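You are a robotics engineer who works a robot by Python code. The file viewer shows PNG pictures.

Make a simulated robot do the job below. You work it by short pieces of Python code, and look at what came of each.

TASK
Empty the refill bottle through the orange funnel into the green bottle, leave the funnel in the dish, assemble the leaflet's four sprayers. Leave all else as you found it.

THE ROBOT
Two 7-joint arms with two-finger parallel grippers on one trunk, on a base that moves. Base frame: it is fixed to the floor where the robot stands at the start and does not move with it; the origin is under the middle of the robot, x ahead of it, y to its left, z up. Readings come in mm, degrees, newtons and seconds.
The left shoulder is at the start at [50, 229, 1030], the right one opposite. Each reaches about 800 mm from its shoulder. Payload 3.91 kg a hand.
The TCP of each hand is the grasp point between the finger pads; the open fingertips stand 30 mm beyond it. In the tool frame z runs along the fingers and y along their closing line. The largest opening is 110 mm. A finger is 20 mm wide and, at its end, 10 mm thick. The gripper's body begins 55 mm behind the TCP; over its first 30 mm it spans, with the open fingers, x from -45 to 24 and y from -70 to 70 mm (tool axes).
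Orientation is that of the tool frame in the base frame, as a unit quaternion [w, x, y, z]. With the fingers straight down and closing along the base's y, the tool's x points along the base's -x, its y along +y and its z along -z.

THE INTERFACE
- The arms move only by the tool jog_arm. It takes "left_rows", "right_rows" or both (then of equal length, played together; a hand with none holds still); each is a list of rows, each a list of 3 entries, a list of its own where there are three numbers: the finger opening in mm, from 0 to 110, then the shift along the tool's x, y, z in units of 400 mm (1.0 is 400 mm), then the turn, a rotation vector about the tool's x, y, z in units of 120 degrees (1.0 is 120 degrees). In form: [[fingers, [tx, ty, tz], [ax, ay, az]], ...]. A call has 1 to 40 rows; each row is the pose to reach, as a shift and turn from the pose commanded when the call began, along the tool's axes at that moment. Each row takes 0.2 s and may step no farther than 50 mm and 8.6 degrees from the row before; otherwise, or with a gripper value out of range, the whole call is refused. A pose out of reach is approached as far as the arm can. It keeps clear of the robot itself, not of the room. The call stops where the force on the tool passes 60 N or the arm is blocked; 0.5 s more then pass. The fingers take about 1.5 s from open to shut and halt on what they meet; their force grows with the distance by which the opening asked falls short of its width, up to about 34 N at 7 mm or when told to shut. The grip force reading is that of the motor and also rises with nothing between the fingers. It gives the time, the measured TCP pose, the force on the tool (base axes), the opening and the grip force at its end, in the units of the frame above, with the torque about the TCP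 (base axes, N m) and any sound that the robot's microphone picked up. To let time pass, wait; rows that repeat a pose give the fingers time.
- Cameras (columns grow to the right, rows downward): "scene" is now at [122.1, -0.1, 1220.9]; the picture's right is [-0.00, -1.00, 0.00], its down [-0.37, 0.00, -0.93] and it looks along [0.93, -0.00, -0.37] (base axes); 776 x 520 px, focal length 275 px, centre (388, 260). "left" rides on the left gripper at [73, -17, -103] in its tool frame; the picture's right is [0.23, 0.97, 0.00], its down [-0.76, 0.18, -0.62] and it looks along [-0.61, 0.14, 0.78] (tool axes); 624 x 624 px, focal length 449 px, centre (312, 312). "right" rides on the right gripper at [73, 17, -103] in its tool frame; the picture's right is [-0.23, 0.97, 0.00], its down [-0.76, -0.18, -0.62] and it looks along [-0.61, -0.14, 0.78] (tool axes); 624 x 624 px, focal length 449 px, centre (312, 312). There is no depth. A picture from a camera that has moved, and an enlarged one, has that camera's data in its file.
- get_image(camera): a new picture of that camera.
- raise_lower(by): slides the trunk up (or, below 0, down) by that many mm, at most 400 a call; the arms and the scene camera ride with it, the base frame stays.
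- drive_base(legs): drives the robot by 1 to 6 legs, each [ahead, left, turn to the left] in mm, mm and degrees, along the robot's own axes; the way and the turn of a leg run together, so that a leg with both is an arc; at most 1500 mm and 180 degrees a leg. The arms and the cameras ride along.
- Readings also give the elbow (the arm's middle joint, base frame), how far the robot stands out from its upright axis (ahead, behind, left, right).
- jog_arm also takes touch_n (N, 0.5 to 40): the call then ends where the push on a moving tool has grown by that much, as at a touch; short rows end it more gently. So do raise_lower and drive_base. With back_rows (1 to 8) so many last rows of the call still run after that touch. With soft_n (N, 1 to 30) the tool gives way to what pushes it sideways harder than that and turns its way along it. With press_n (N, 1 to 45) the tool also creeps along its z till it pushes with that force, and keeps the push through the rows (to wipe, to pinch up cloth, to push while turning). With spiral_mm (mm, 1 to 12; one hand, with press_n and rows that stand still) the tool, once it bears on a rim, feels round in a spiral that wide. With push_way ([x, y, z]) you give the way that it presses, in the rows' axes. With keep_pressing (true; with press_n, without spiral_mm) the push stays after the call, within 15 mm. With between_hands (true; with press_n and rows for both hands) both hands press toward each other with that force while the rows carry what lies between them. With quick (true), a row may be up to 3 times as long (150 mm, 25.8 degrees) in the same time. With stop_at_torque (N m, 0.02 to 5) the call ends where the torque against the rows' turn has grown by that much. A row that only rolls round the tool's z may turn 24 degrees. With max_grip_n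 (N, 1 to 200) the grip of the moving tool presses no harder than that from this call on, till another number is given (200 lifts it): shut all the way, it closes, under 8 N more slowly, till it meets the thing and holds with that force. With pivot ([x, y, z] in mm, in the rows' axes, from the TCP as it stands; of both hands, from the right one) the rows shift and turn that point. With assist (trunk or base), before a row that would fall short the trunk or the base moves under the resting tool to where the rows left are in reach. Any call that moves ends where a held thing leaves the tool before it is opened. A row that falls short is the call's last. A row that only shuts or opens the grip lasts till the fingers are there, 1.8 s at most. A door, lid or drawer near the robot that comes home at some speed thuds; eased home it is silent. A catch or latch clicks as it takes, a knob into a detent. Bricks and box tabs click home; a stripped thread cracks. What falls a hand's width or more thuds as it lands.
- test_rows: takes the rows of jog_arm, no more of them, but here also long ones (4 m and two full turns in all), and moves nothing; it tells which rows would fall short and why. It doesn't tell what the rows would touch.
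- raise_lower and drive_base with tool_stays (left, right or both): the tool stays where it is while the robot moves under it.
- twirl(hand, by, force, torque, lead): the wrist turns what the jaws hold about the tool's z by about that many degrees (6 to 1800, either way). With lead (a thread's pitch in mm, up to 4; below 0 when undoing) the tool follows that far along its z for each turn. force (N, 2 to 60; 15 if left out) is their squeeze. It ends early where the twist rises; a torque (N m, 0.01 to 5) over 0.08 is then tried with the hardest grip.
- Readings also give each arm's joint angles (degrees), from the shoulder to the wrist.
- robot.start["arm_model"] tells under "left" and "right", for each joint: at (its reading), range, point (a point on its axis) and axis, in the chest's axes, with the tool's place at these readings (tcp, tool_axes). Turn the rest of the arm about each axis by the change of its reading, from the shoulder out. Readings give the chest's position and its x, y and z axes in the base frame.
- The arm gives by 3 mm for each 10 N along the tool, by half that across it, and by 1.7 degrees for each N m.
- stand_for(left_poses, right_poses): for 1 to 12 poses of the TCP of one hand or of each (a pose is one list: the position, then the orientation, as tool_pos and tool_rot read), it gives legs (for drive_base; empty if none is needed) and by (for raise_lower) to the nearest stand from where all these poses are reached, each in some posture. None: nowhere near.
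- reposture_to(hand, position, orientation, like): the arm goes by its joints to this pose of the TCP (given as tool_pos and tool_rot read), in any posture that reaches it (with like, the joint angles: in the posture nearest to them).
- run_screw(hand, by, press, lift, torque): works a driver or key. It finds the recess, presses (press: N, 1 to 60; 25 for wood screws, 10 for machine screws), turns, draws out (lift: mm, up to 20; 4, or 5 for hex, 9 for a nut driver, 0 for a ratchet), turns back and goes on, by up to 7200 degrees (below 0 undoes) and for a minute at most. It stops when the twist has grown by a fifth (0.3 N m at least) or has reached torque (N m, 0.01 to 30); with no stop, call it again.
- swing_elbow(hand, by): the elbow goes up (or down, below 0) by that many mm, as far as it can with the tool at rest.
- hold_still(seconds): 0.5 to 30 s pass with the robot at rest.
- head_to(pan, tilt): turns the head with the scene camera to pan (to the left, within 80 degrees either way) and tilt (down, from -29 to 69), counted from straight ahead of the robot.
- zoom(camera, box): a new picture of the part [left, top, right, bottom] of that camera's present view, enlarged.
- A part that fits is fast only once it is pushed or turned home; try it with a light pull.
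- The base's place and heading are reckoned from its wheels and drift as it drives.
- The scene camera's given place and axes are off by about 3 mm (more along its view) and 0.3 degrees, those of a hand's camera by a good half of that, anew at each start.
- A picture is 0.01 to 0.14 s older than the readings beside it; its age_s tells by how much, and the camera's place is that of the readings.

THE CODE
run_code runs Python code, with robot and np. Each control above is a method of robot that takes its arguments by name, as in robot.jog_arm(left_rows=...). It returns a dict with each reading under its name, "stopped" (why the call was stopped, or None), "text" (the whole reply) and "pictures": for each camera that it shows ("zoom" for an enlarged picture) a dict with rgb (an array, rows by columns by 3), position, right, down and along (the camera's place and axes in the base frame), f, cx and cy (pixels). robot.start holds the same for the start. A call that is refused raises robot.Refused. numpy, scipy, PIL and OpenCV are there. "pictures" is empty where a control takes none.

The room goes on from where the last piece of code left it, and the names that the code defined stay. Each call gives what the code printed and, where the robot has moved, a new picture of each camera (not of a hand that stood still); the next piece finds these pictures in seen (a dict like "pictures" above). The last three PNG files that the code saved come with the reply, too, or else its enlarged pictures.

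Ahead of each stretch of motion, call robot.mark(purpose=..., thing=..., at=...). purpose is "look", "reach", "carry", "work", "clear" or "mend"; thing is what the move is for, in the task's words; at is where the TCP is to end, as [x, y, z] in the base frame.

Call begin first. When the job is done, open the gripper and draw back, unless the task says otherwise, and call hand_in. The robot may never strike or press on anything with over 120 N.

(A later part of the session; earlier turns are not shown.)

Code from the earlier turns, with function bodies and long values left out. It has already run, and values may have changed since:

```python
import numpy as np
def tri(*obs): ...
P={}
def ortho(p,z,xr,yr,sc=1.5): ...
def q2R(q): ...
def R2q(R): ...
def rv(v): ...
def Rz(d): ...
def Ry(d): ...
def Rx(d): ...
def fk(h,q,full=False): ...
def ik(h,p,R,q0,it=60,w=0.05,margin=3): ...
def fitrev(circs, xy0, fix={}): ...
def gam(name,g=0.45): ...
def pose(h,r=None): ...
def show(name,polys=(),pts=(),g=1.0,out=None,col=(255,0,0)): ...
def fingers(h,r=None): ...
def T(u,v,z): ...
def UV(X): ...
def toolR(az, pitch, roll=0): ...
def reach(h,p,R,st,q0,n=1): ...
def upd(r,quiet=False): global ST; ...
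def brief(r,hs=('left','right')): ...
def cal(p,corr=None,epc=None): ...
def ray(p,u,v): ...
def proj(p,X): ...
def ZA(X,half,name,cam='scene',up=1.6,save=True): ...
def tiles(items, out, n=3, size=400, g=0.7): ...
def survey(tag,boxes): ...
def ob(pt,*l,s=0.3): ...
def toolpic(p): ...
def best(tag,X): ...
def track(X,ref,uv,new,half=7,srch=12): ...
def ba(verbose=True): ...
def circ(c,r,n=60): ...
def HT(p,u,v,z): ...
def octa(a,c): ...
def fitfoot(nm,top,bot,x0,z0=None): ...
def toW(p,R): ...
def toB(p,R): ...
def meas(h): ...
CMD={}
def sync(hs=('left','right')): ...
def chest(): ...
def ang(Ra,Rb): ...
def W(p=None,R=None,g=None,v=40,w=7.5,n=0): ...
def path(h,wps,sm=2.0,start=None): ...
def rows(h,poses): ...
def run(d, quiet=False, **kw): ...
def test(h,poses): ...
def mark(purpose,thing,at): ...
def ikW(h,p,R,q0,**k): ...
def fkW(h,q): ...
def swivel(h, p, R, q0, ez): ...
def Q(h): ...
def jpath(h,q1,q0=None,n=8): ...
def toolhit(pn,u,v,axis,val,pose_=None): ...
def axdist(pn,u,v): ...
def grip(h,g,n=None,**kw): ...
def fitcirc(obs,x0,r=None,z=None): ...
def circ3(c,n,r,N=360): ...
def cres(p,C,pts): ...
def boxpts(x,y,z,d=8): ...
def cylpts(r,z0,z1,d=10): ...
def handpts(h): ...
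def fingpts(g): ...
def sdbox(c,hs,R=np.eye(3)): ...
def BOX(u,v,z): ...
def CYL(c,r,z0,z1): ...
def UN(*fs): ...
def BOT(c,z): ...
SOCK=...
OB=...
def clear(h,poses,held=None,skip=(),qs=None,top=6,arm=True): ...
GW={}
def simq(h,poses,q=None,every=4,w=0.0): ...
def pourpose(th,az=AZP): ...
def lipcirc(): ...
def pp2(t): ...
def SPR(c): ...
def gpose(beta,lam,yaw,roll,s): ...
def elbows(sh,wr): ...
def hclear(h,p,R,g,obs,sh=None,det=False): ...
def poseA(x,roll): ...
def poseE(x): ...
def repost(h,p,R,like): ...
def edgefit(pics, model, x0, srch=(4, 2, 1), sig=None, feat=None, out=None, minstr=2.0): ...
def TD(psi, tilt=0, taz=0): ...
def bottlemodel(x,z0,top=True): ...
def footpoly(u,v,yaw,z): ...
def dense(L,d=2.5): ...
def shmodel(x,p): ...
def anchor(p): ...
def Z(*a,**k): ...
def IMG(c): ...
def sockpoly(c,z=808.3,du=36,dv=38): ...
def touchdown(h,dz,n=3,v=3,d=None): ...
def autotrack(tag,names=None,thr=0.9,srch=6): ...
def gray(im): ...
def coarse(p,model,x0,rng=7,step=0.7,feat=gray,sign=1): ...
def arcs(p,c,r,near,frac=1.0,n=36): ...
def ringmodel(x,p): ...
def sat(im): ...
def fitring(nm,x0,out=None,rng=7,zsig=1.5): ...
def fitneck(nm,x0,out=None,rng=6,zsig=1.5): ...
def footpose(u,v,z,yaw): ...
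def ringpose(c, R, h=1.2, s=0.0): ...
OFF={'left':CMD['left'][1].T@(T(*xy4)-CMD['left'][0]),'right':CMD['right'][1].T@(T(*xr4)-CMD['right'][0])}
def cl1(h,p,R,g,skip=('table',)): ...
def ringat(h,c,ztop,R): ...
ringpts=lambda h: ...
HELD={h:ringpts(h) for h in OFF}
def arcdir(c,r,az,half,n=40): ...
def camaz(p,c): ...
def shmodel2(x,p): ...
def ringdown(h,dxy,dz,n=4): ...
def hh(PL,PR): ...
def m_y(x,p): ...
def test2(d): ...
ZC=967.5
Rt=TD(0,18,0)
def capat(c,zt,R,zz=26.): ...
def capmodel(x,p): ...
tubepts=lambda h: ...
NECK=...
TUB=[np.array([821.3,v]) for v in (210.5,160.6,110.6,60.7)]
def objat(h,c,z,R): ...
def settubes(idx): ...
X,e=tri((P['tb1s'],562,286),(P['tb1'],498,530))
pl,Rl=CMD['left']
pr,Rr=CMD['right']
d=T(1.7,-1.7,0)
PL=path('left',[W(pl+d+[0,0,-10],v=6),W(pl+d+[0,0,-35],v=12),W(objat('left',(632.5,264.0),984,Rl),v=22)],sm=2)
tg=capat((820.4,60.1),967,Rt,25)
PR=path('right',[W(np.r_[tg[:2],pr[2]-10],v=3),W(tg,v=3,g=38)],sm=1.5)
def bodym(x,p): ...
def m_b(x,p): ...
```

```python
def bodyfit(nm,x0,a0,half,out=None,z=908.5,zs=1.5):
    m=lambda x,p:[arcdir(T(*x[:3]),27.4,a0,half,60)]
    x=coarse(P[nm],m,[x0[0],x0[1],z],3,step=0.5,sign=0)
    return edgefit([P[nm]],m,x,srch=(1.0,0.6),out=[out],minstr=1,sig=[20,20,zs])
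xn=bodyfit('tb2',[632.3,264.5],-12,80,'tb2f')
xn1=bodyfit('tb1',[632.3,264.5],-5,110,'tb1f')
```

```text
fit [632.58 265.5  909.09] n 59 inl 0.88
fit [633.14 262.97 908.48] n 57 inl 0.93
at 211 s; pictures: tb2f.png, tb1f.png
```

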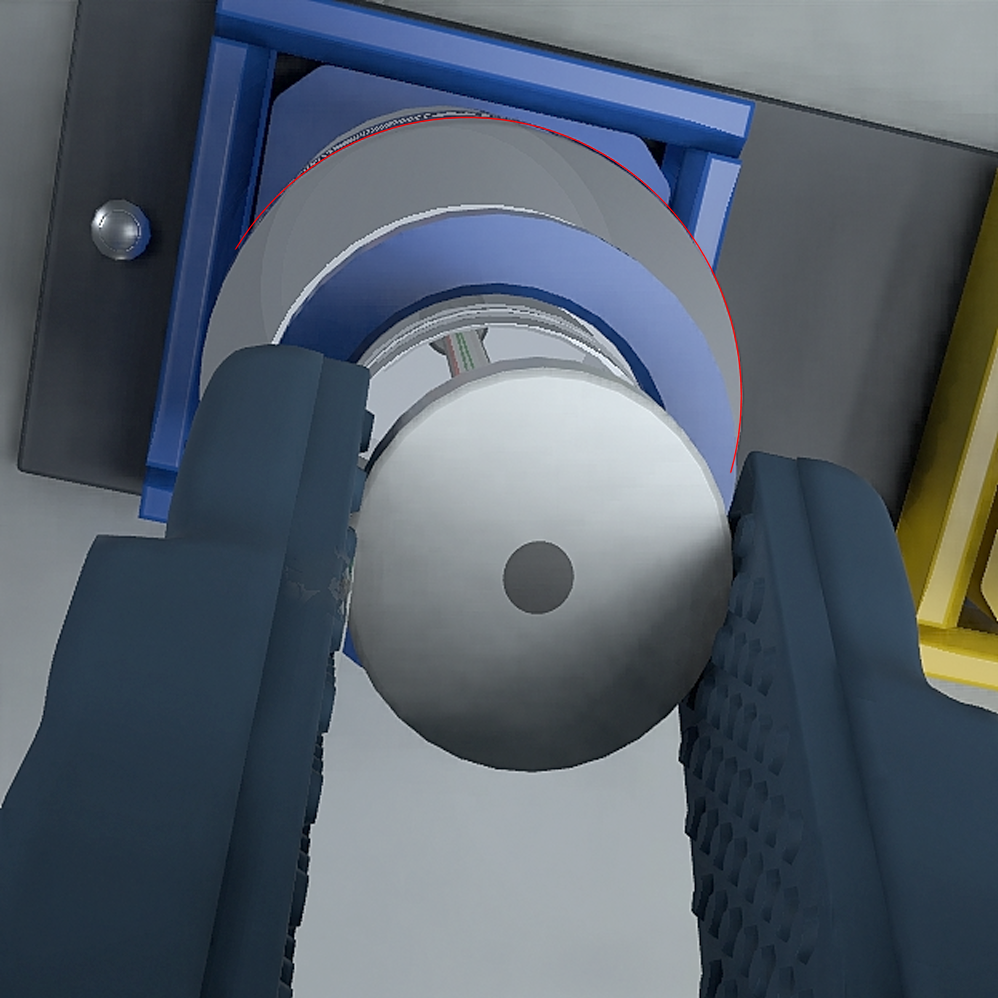

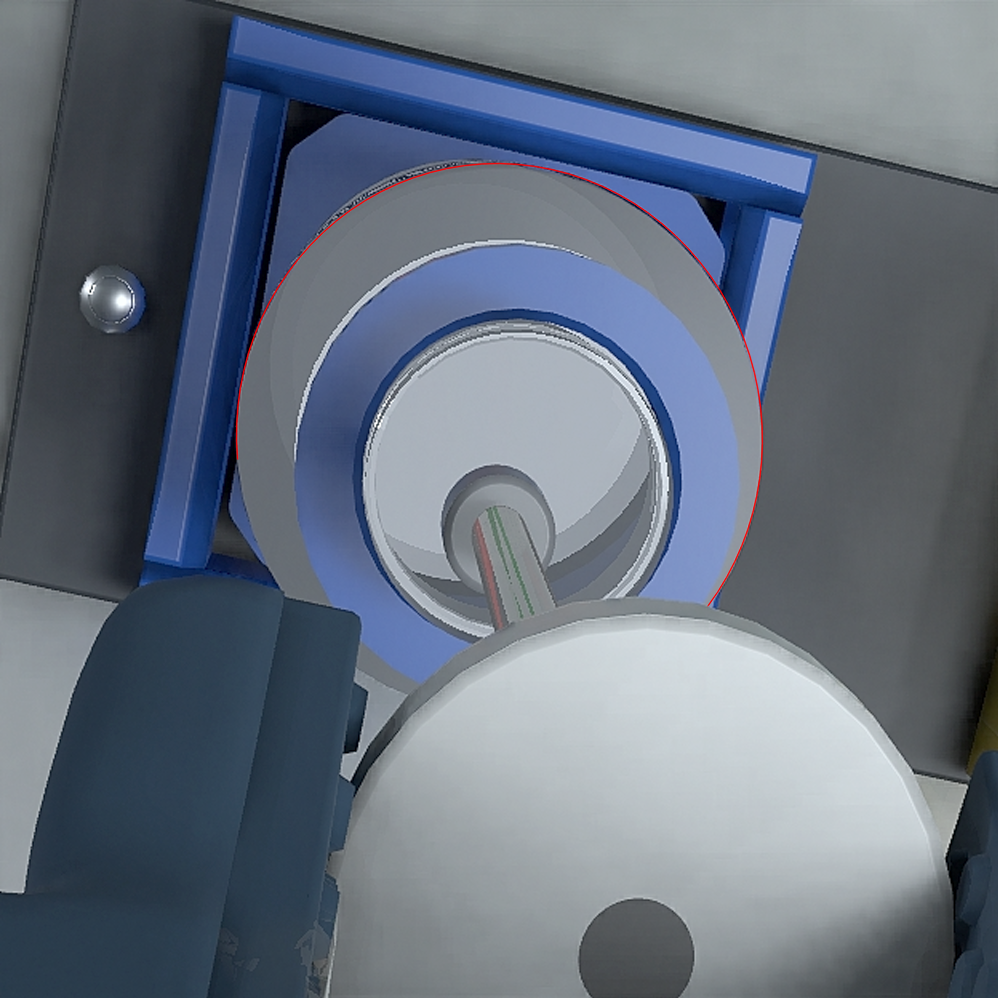

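```python
pl,Rl=CMD['left'];d=T(0.1,1.0,0)
PL=path('left',[W(pl+d+[0,0,-4],v=3),W(pl+d+[0,0,-20],v=3)],sm=1)
mark('carry','dip tube',PL[-1][0])
r=run({'left':PL},touch_n=4)
print('cap',UV(CMD['left'][0]+CMD['left'][1]@OFF['left']))
ZA(T(632,265,962),35,'tb3s','scene');ZA(T(632,265,962),40,'tb3','left')
```

```text
left world [625.  266.  991.3] err [0.2 0.5 6.8] ang 0.0
t 213.0 stopped stopped in row 8 (left hand): the force on the tool changed by as much as was asked; the commanded pose now lies on the row's line, as far along as the tool got ["left joints allow a turn about the tool's z of: [260.0, -90.0]", "stopped in row 8 (left hand): the force on the tool changed by as much as was asked; the commanded pose now lies on the row's line, as far along as the tool got"] chest [191.8, 136.5, 1209.7]
  left uvz [623.8 265.9 992. ] F [-0.6 -0.8  0.4] M [-0.01 -0.03 -0.02] gap 25.2 grip 12.4 q [100, 44, -109, 124, -109, 73, 83] elb [ 489.  544. 1242.]
cap [632.65 265.59 970.69]
at 213 s; pictures: scene, left, tb3s.png, tb3.png
```

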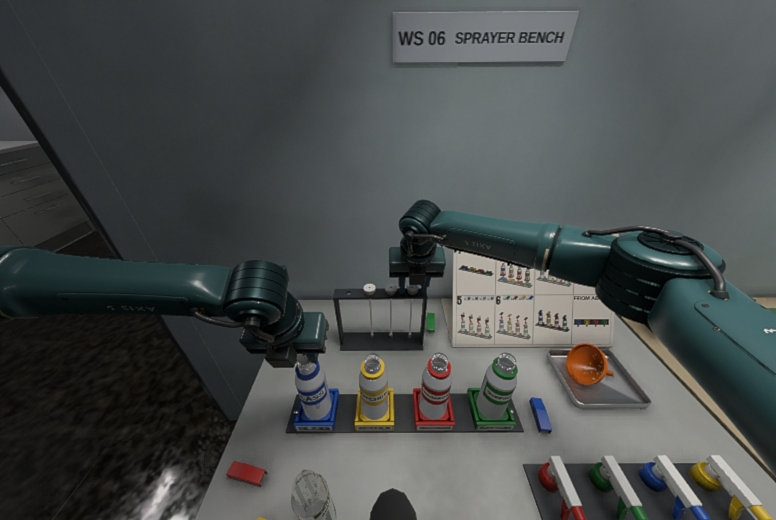

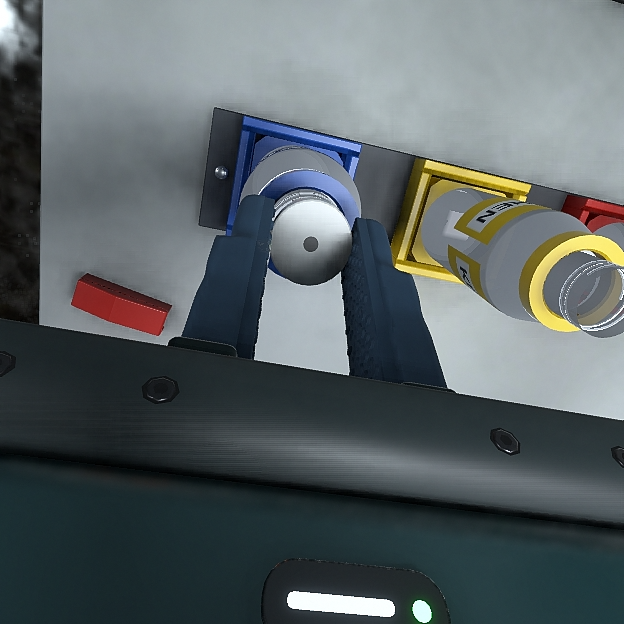

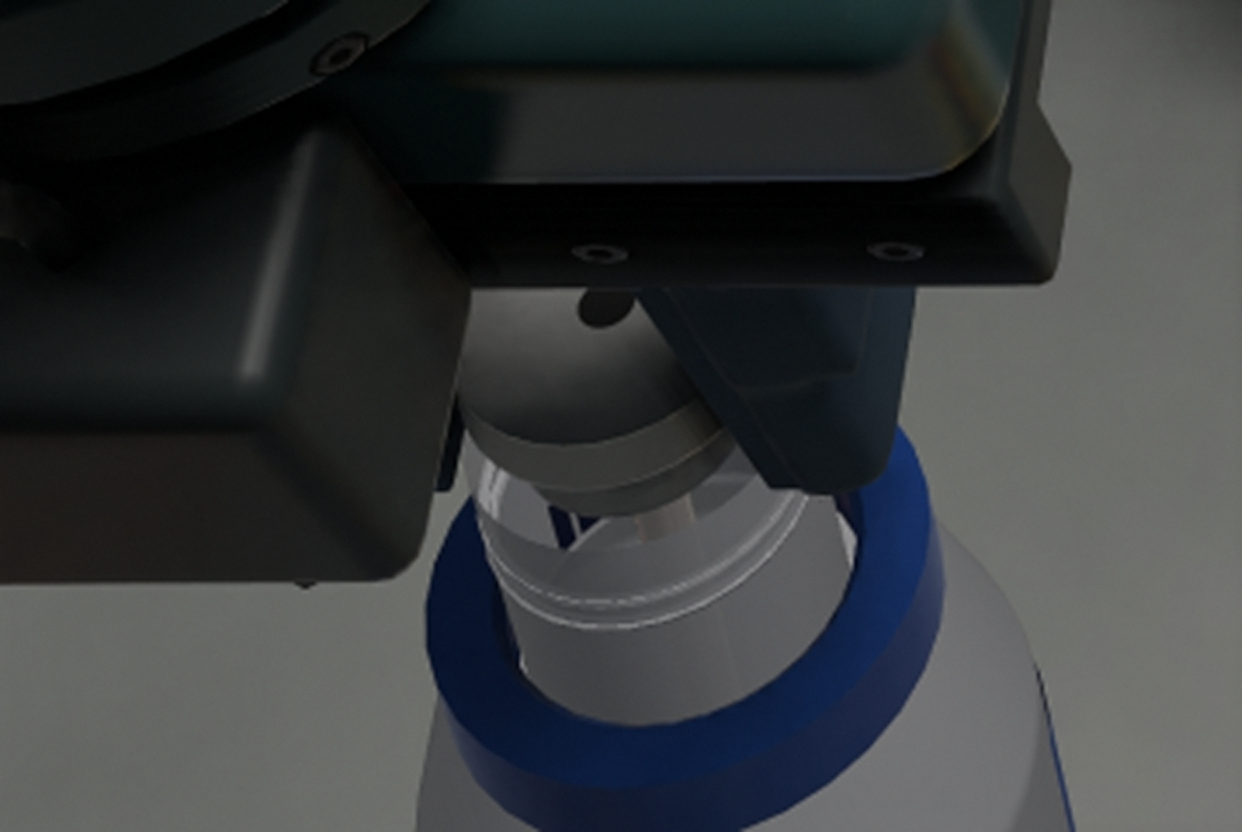

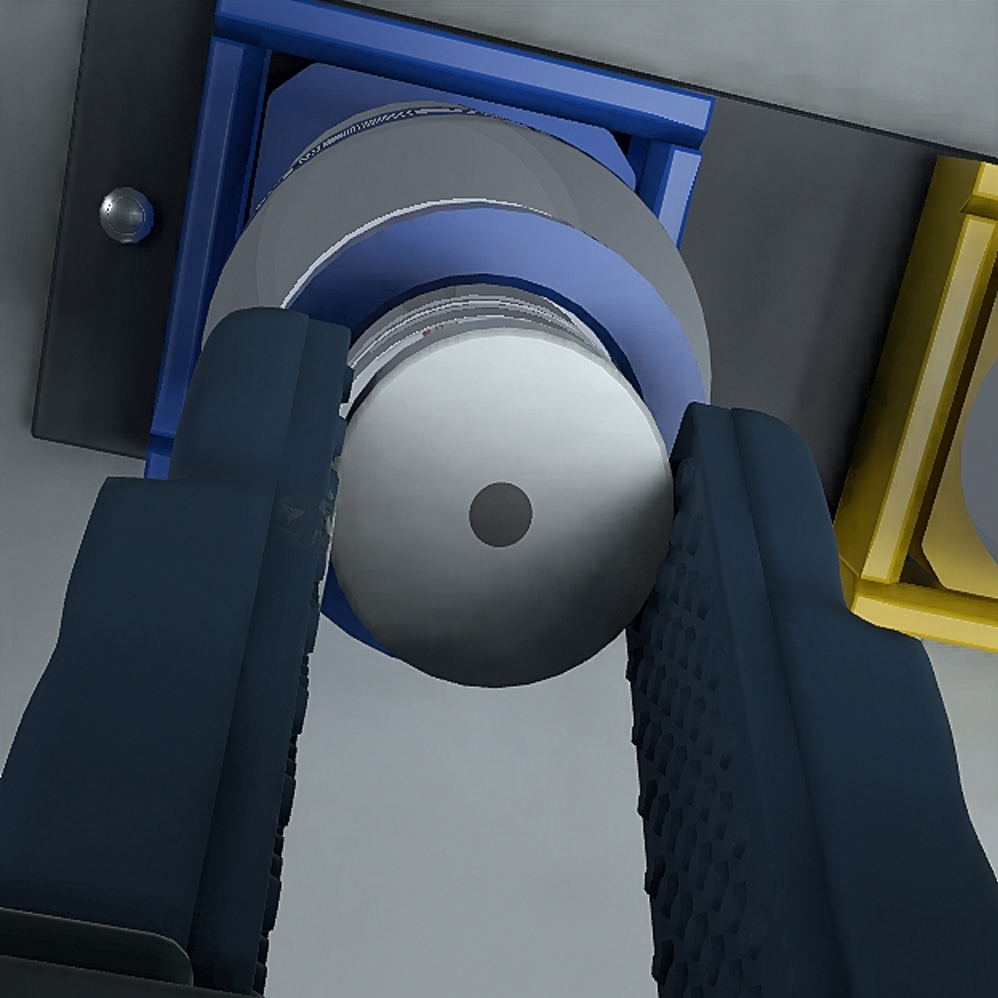

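```python
mark('clear','dip tube',CMD['left'][0])
r=run({'left':[(CMD['left'][0],CMD['left'][1],40)],'right':[(CMD['right'][0],CMD['right'][1],0)]},max_grip_n=14)
def holefit(nm,x0,z,out=None):
    m=lambda x,p:[circ(T(x[0],x[1],z),2.5,24)]
    x=coarse(P[nm],m,x0[:2],3,step=0.4,sign=-1);return edgefit([P[nm]],m,x,srch=(1.0,0.5),out=[out])
ZA(T(*TUB[3],ZC),40,'td3','right');xc3=holefit('td3',TUB[3],967.3,'td3f')
OFF['right']=CMD['right'][1].T@(T(xc3[0],xc3[1],967.3)-CMD['right'][0]);print(OFF['right'])
HELD['right']=tubepts('right');GW['right']=27;GW['left']=0
ZA(T(632,265,962),35,'tb4s','scene');ZA(T(632,265,962),40,'tb4','left')
```

```text
left world [625.1 266.  991.3] err [ 0.1 -0.   0. ] ang 0.0
right world [814.2  60.8 987.4] err [ 1.   0.5 -0.1] ang 0.2
t 214.3 stopped None ["left joints allow a turn about the tool's z of: [260.0, -90.0]", "right joints allow a turn about the tool's z of: [120.0, -230.0]"] chest [192.0, 136.5, 1209.8]
  left uvz [623.9 265.9 992. ] F [-0.7 -1.  -0.4] M [-0.01  0.01  0.  ] gap 40.5 grip 0.0 q [100, 44, -109, 124, -109, 73, 83] elb [ 489.  544. 1242.]
  right uvz [813.   61.6 987.5] F [ 0.1 -0.2 -0.2] M [ 0.01 -0.03  0.04] gap 25.6 grip 12.1 q [88, 14, -94, 67, -105, 74, 56] elb [ 562. -170. 1198.]
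fit [820.73  60.68] n 24 inl 1.00
[ 0.71 -0.21 21.47]
at 214 s; pictures: scene, right, left, td3f.png, tb4s.png, tb4.png
```

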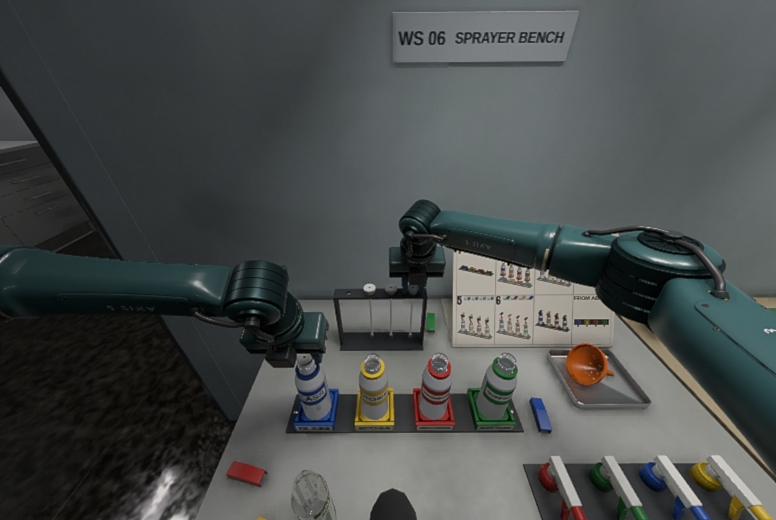

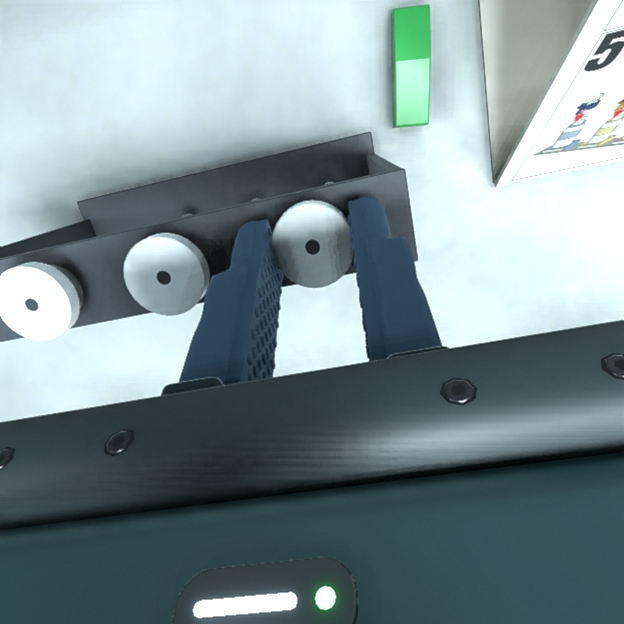

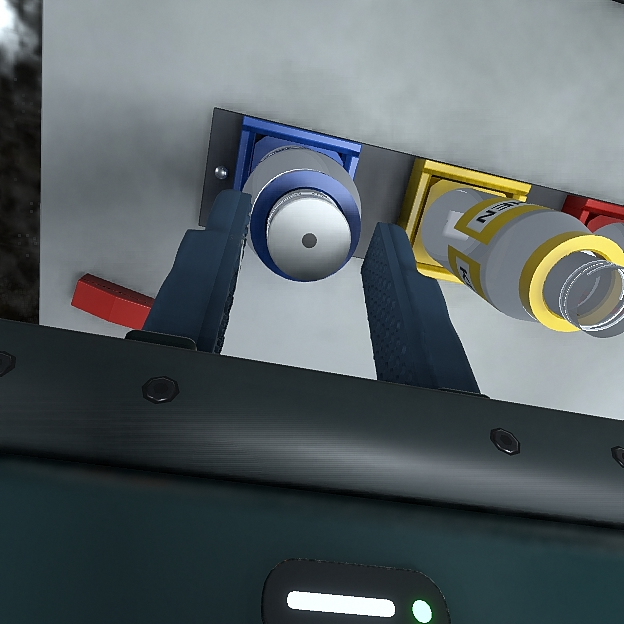

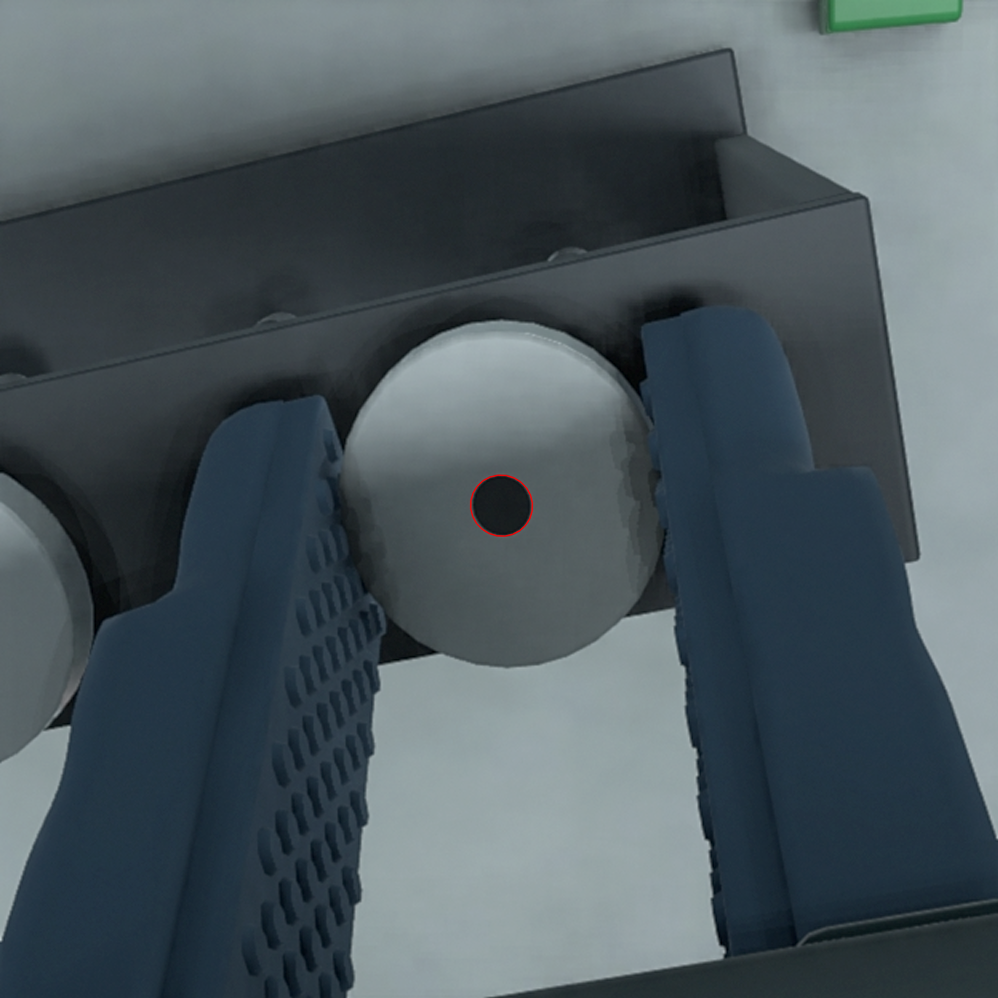

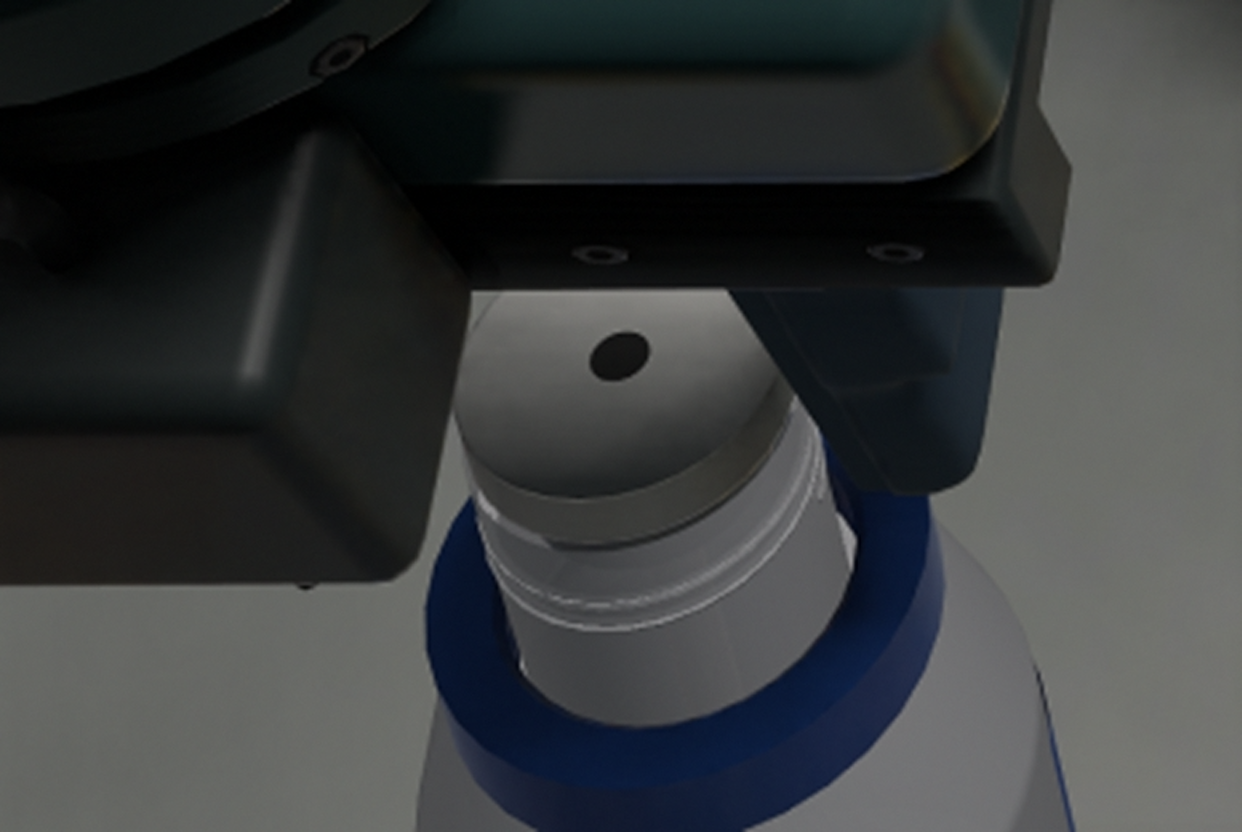

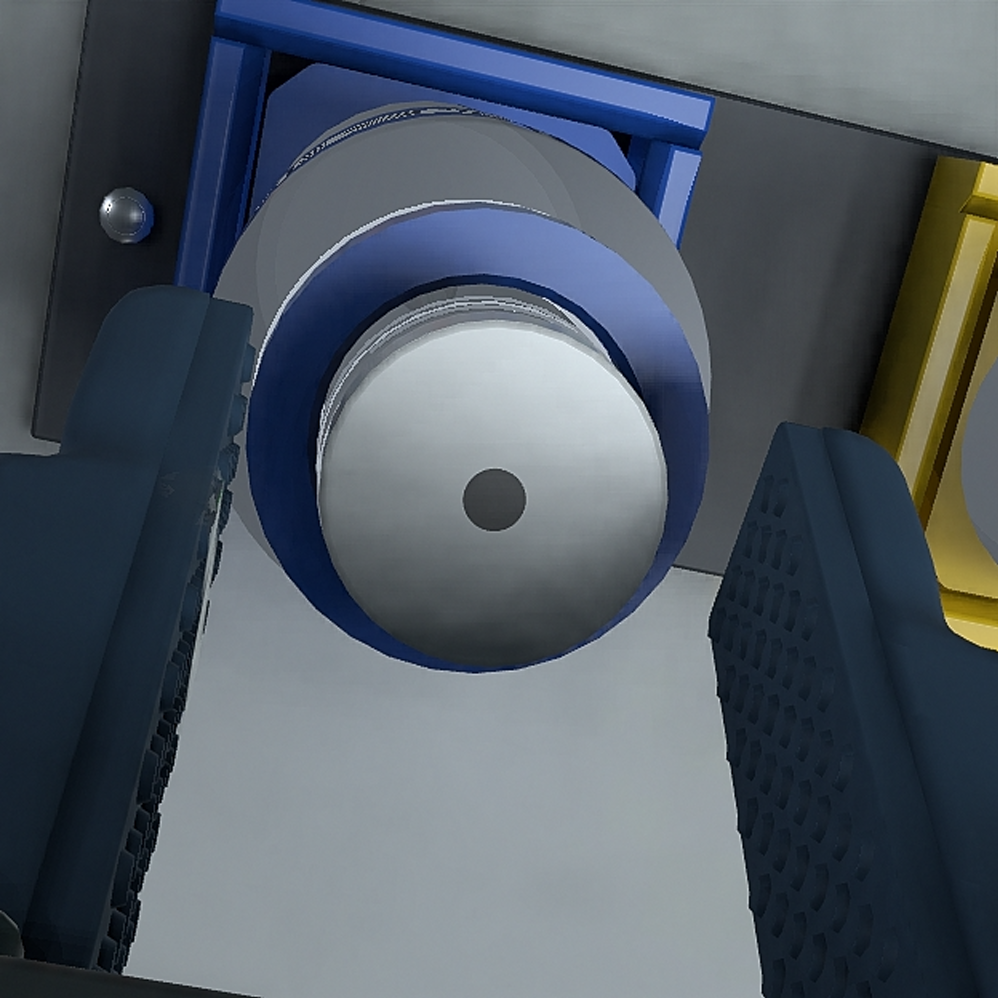

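```python
pl,Rl=CMD['left'];pr,Rr=CMD['right']
for k in ['blue']: OB[k]=UN(BOT(SOCK[k],783),CYL(SOCK[k],14.5,950,967))
PR=path('right',[W(pr+[0,0,15],v=8),W(pr+[0,0,122],v=22)],sm=2)
PL=path('left',[W(pl+[0,0,30],v=15),W(T(735,255,1045),v=22)],sm=2)
clear('left',PL,skip=('table',));hh(PL,PR)
mark('carry','dip tube',PR[-1][0])
r=run({'left':PL,'right':PR})
ZA(T(*TUB[3],945),40,'tl3s','scene');ZA(T(*TUB[3],951),40,'tl3','right')
```

```text
clear: [(5, 'fing-blue', 0), (76, 'fing-yellow', 0), (79, 'hand-blue', 0), (87, 'fing-rack', 9), (95, 'fing-tubes', 9), (101, 'hand-yellow', 0)] q end [ 103.   36. -104.   99.  -97.   74.   65.]
hand-hand [165, 165, 163, 152, 138, 128, 116, 105, 98, 95]
left world [ 734.6  253.5 1045.5] err [-0.4 -1.5  0.5] ang 0.2
right world [ 813.6   59.9 1108.8] err [ 0.1 -0.6 -0.7] ang 0.1
t 216.6 stopped None ["left joints allow a turn about the tool's z of: [230.0, -110.0]", "right joints allow a turn about the tool's z of: [120.0, -220.0]"] chest [191.3, 136.0, 1206.4]
  left uvz [ 732.3  253.5 1045.6] F [-0.4  0.3  0.4] M [-0.01  0.    0.01] gap 40.5 grip 0.0 q [103, 35, -104, 98, -96, 74, 64] elb [ 519.  506. 1262.]
  right uvz [ 812.7   59.5 1108.8] F [0.6 0.7 0.2] M [0.   0.01 0.03] gap 25.5 grip 12.1 q [99, 13, -89, 66, -98, 86, 53] elb [ 559. -166. 1256.]
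at 217 s; pictures: scene, right, left, tl3s.png, tl3.png
```

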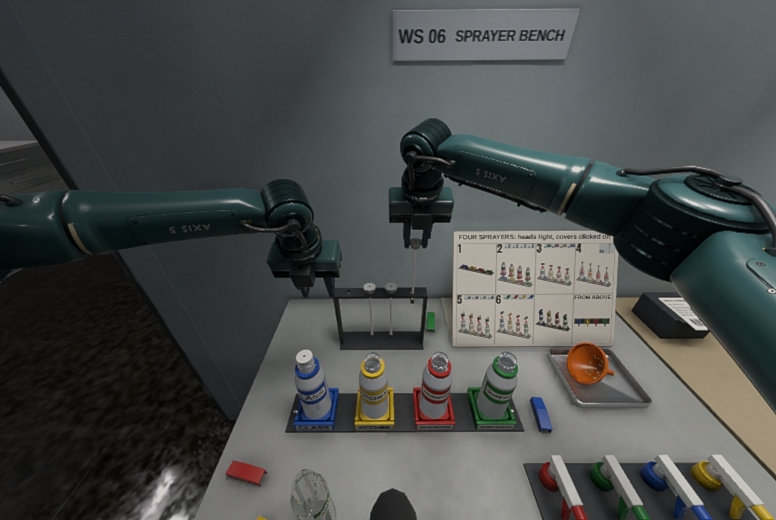

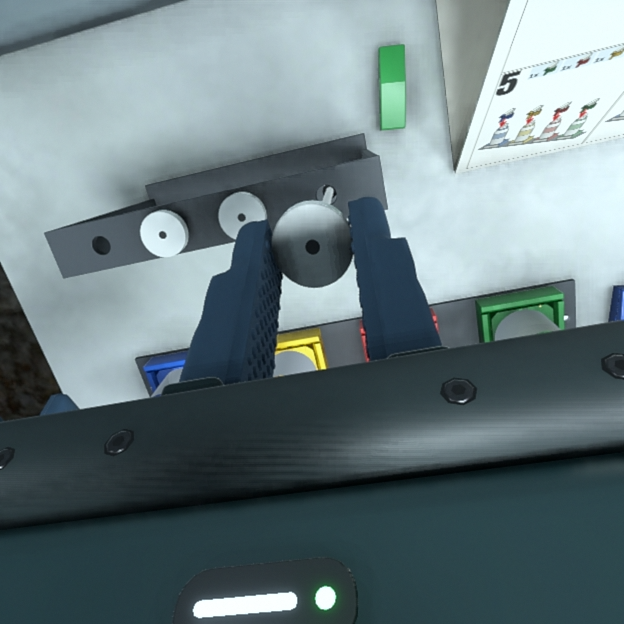

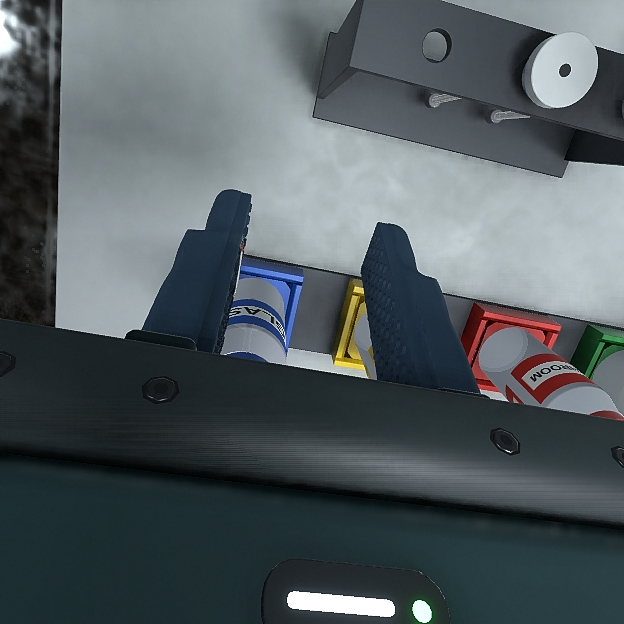

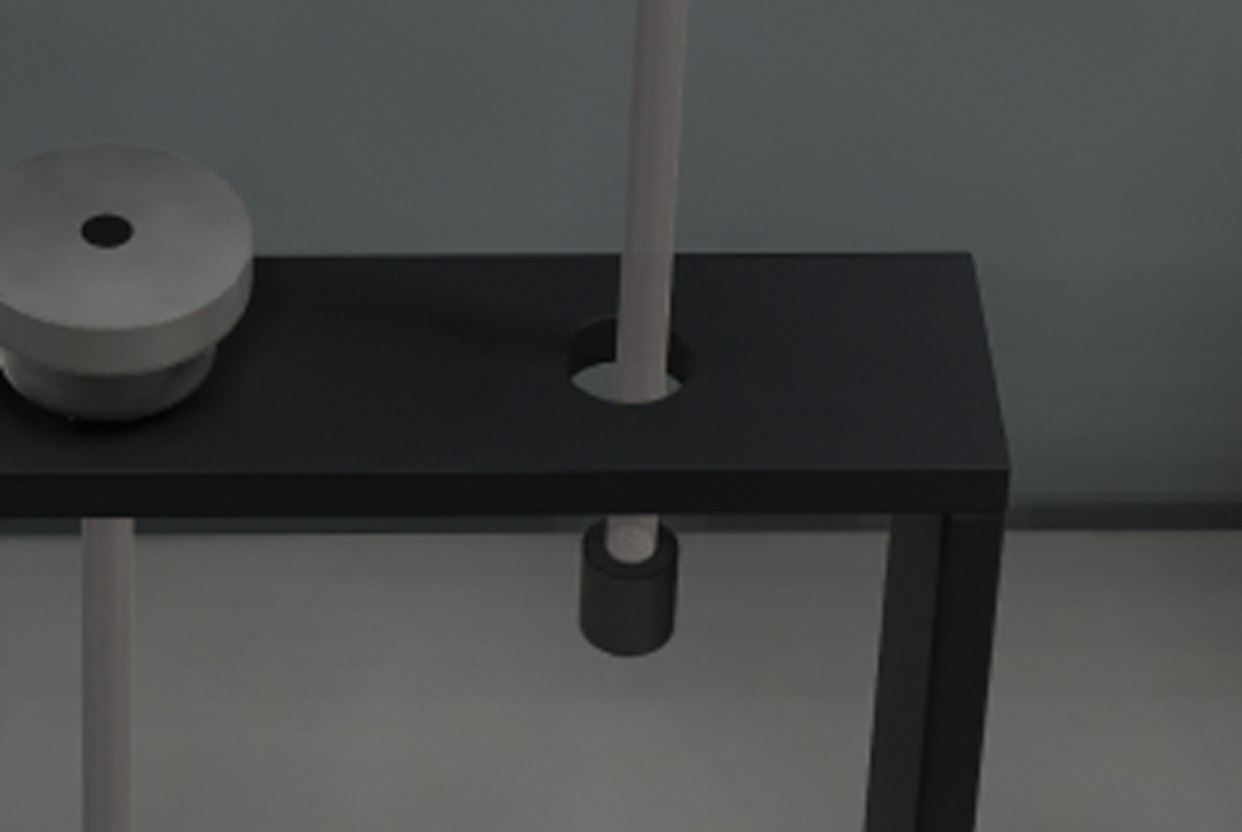

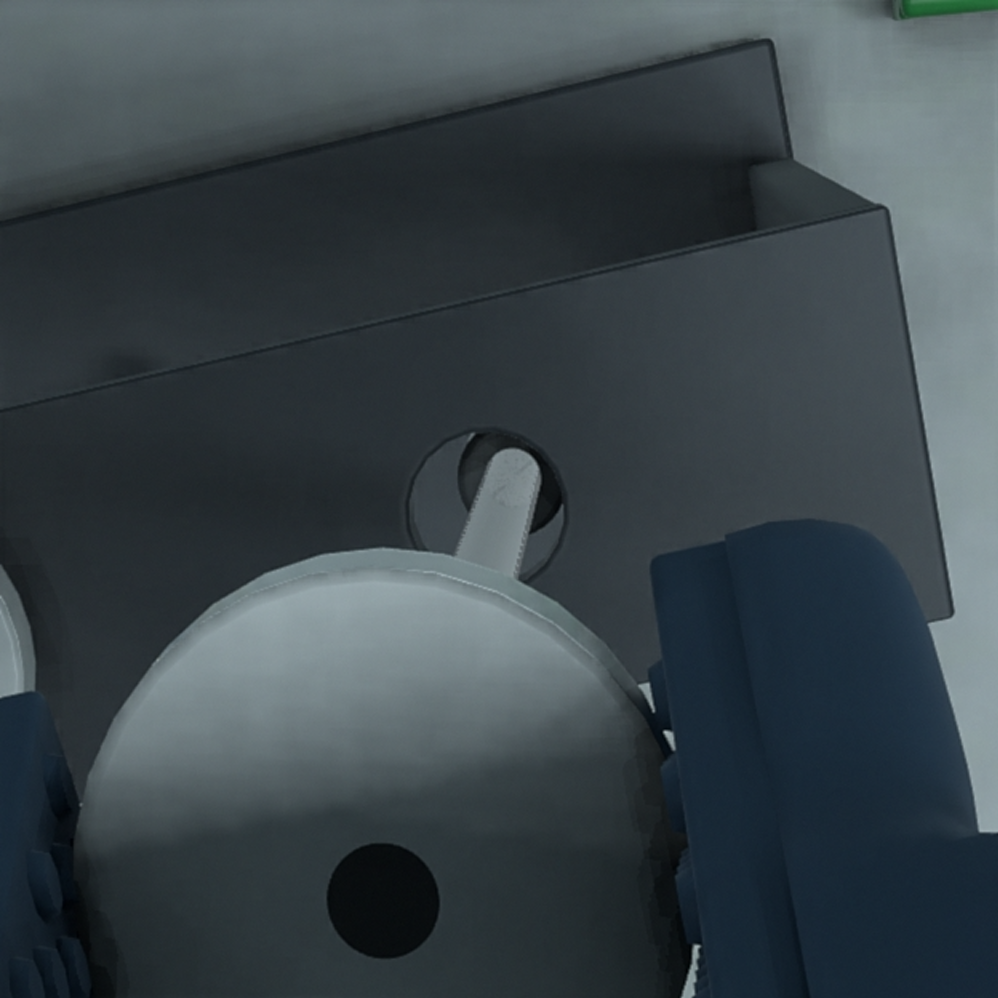

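```python
X,e=tri((P['tl3s'],630,545),(P['tl3'],513,476));print('strainer top',UV(X),e)
Xh,e=tri((P['tl3s'],631,360),(P['tl3'],487,508));print('hole',UV(Xh),e)
print('cap',UV(CMD['right'][0]+CMD['right'][1]@OFF['right']))
d=Xh-X;d[2]=0;print(UV(d))
pr,Rr=CMD['right']
PR=path('right',[W(pr+d+[0,0,6],v=4),W(pr+d+[0,0,40],v=5)],sm=1)
mark('carry','dip tube',PR[-1][0])
r=run({'right':PR},touch_n=2)
if not r['stopped']:
    pr,Rr=CMD['right'];pl,Rl=CMD['left'];settubes([1,2])
    PR=path('right',[W(pr+[0,0,24],v=14),W(objat('right',NECK['green'],1156,Rr),v=28),W(objat('right',NECK['green'],1143,Rr),v=12)],sm=3)
    PL=path('left',[W(n=4),W(T(795,180,1050),R=Rt,v=22),W(capat(TUB[1],ZC+26,Rt),g=40,v=15)],sm=2.5)
    clear('left',PL,skip=('table',));clear('right',PR,held=HELD['right'],skip=('table',));hh(PL,PR)
    t=test2({'left':PL,'right':PR})
ZA(T(*TUB[3],960),40,'tl4s','scene')
```

```text
strainer top [820.65  59.97 930.2 ] [0.39, 0.39]
hole [821.    61.04 953.58] [0.55, 0.55]
cap [ 820.76   60.51 1089.09]
[0.34 1.06 0.  ]
right world [ 814.8   59.9 1149.6] err [ 1.  -1.5  0.3] ang 0.1
t 219.0 stopped None ["right joints allow a turn about the tool's z of: [120.0, -220.0]"] chest [191.3, 136.0, 1206.4]
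  right uvz [ 812.9   59.7 1150.2] F [-0.2  0.4  0.5] M [ 0.02 -0.   -0.02] gap 25.5 grip 11.9 q [102, 12, -87, 62, -96, 89, 50] elb [ 557. -158. 1272.]
clear: [(17, 'fing-tubes', 13), (33, 'fing-rack', 13), (98, 'hand-tubes', 13), (100, 'fing-blue', 3), (114, 'hand-rack', 13), (118, 'hand-wall', 13)] q end [  96.   12. -103.   67.  -95.   72.   58.]
clear: [(9, 'held-rack', 0), (11, 'held-green', 14), (30, 'held-tubes', 0), (77, 'held-red', 8), (117, 'hand-wall', 0), (129, 'held-leaflet', 0)] q end [106.  55. -81. 120. -87.  97.  65.]
hand-hand [112, 115, 119, 123, 126, 126, 124, 125, 130, 145, 164, 183, 194, 197, 196]
test2: every row is in reach
at 219 s; pictures: scene, right, tl4s.png
```

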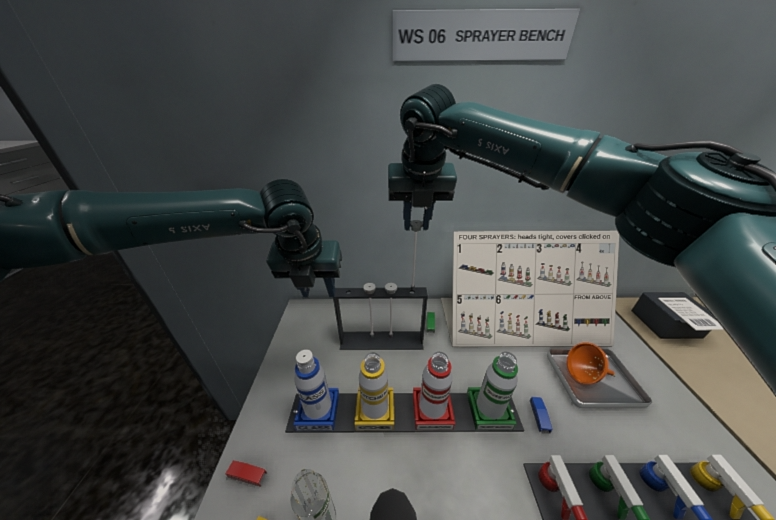

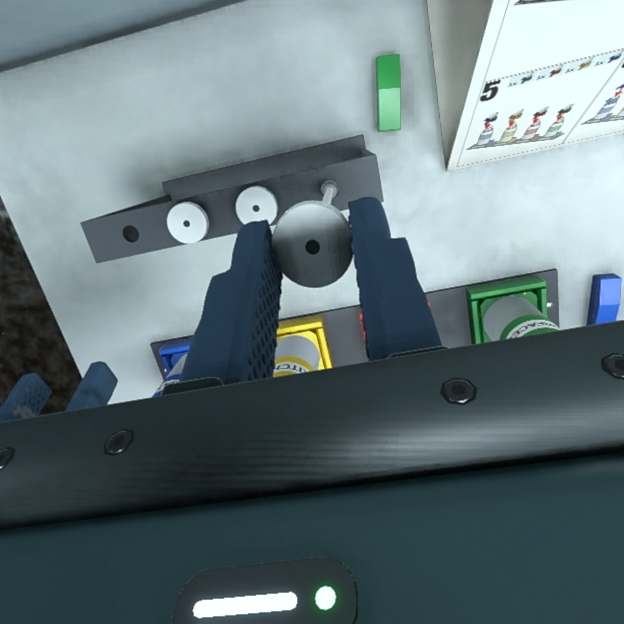

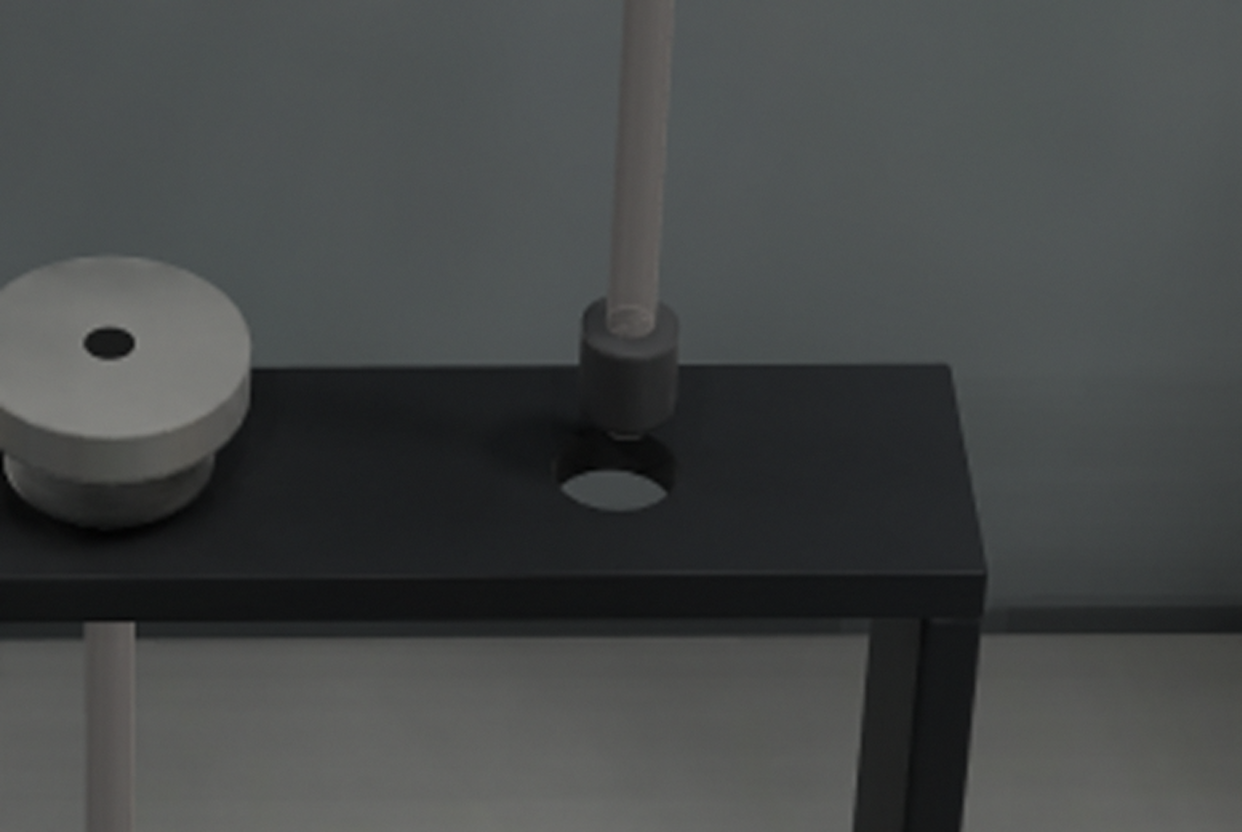

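```python
mark('carry','dip tube',PR[-1][0])
r=run({'left':PL,'right':PR})
ZA(T(*TUB[1],ZC),45,'te1','left')
x=coarse(P['te1'],capmodel,[*TUB[1],ZC],6);xc=edgefit([P['te1']],capmodel,x,srch=(1.0,0.6),out=['te1f'],sig=[20,20,3])
ZA(T(*NECK['green'],965),40,'tg1s','scene');ZA(T(*NECK['green'],950),45,'tg1','right')
xn=bodyfit('tg1',NECK['green'],5,100,'tg1f')
print('cap',UV(CMD['right'][0]+CMD['right'][1]@OFF['right']))
```

```text
left world [ 812.8  160.7 1014. ] err [-0.5  0.1 -1.2] ang 0.3
right world [ 623.   -95.4 1163.4] err [-0.1 -0.2  0.2] ang 0.1
t 222.3 stopped None ["left joints allow a turn about the tool's z of: [230.0, -110.0]", "right joints allow a turn about the tool's z of: [100.0, -230.0]"] chest [191.6, 137.5, 1209.6]
  left uvz [ 811.4  161.4 1014.8] F [ 0.4  0.1 -0.4] M [ 0.01 -0.01  0.03] gap 40.5 grip 0.1 q [96, 12, -102, 67, -96, 72, 57] elb [ 562.  389. 1234.]
  right uvz [ 621.8  -96.  1164.4] F [ 0.1  0.8 -0.1] M [0.   0.01 0.03] gap 25.5 grip 12.3 q [105, 55, -80, 121, -87, 97, 66] elb [ 442. -358. 1263.]
fit [821.56 160.98 966.21] n 48 inl 0.98
fit [630.12 -93.98 908.76] n 58 inl 0.83
cap [ 630.36  -94.97 1143.06]
at 222 s; pictures: scene, right, left, tg1s.png, tg1.png, tg1f.png
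```

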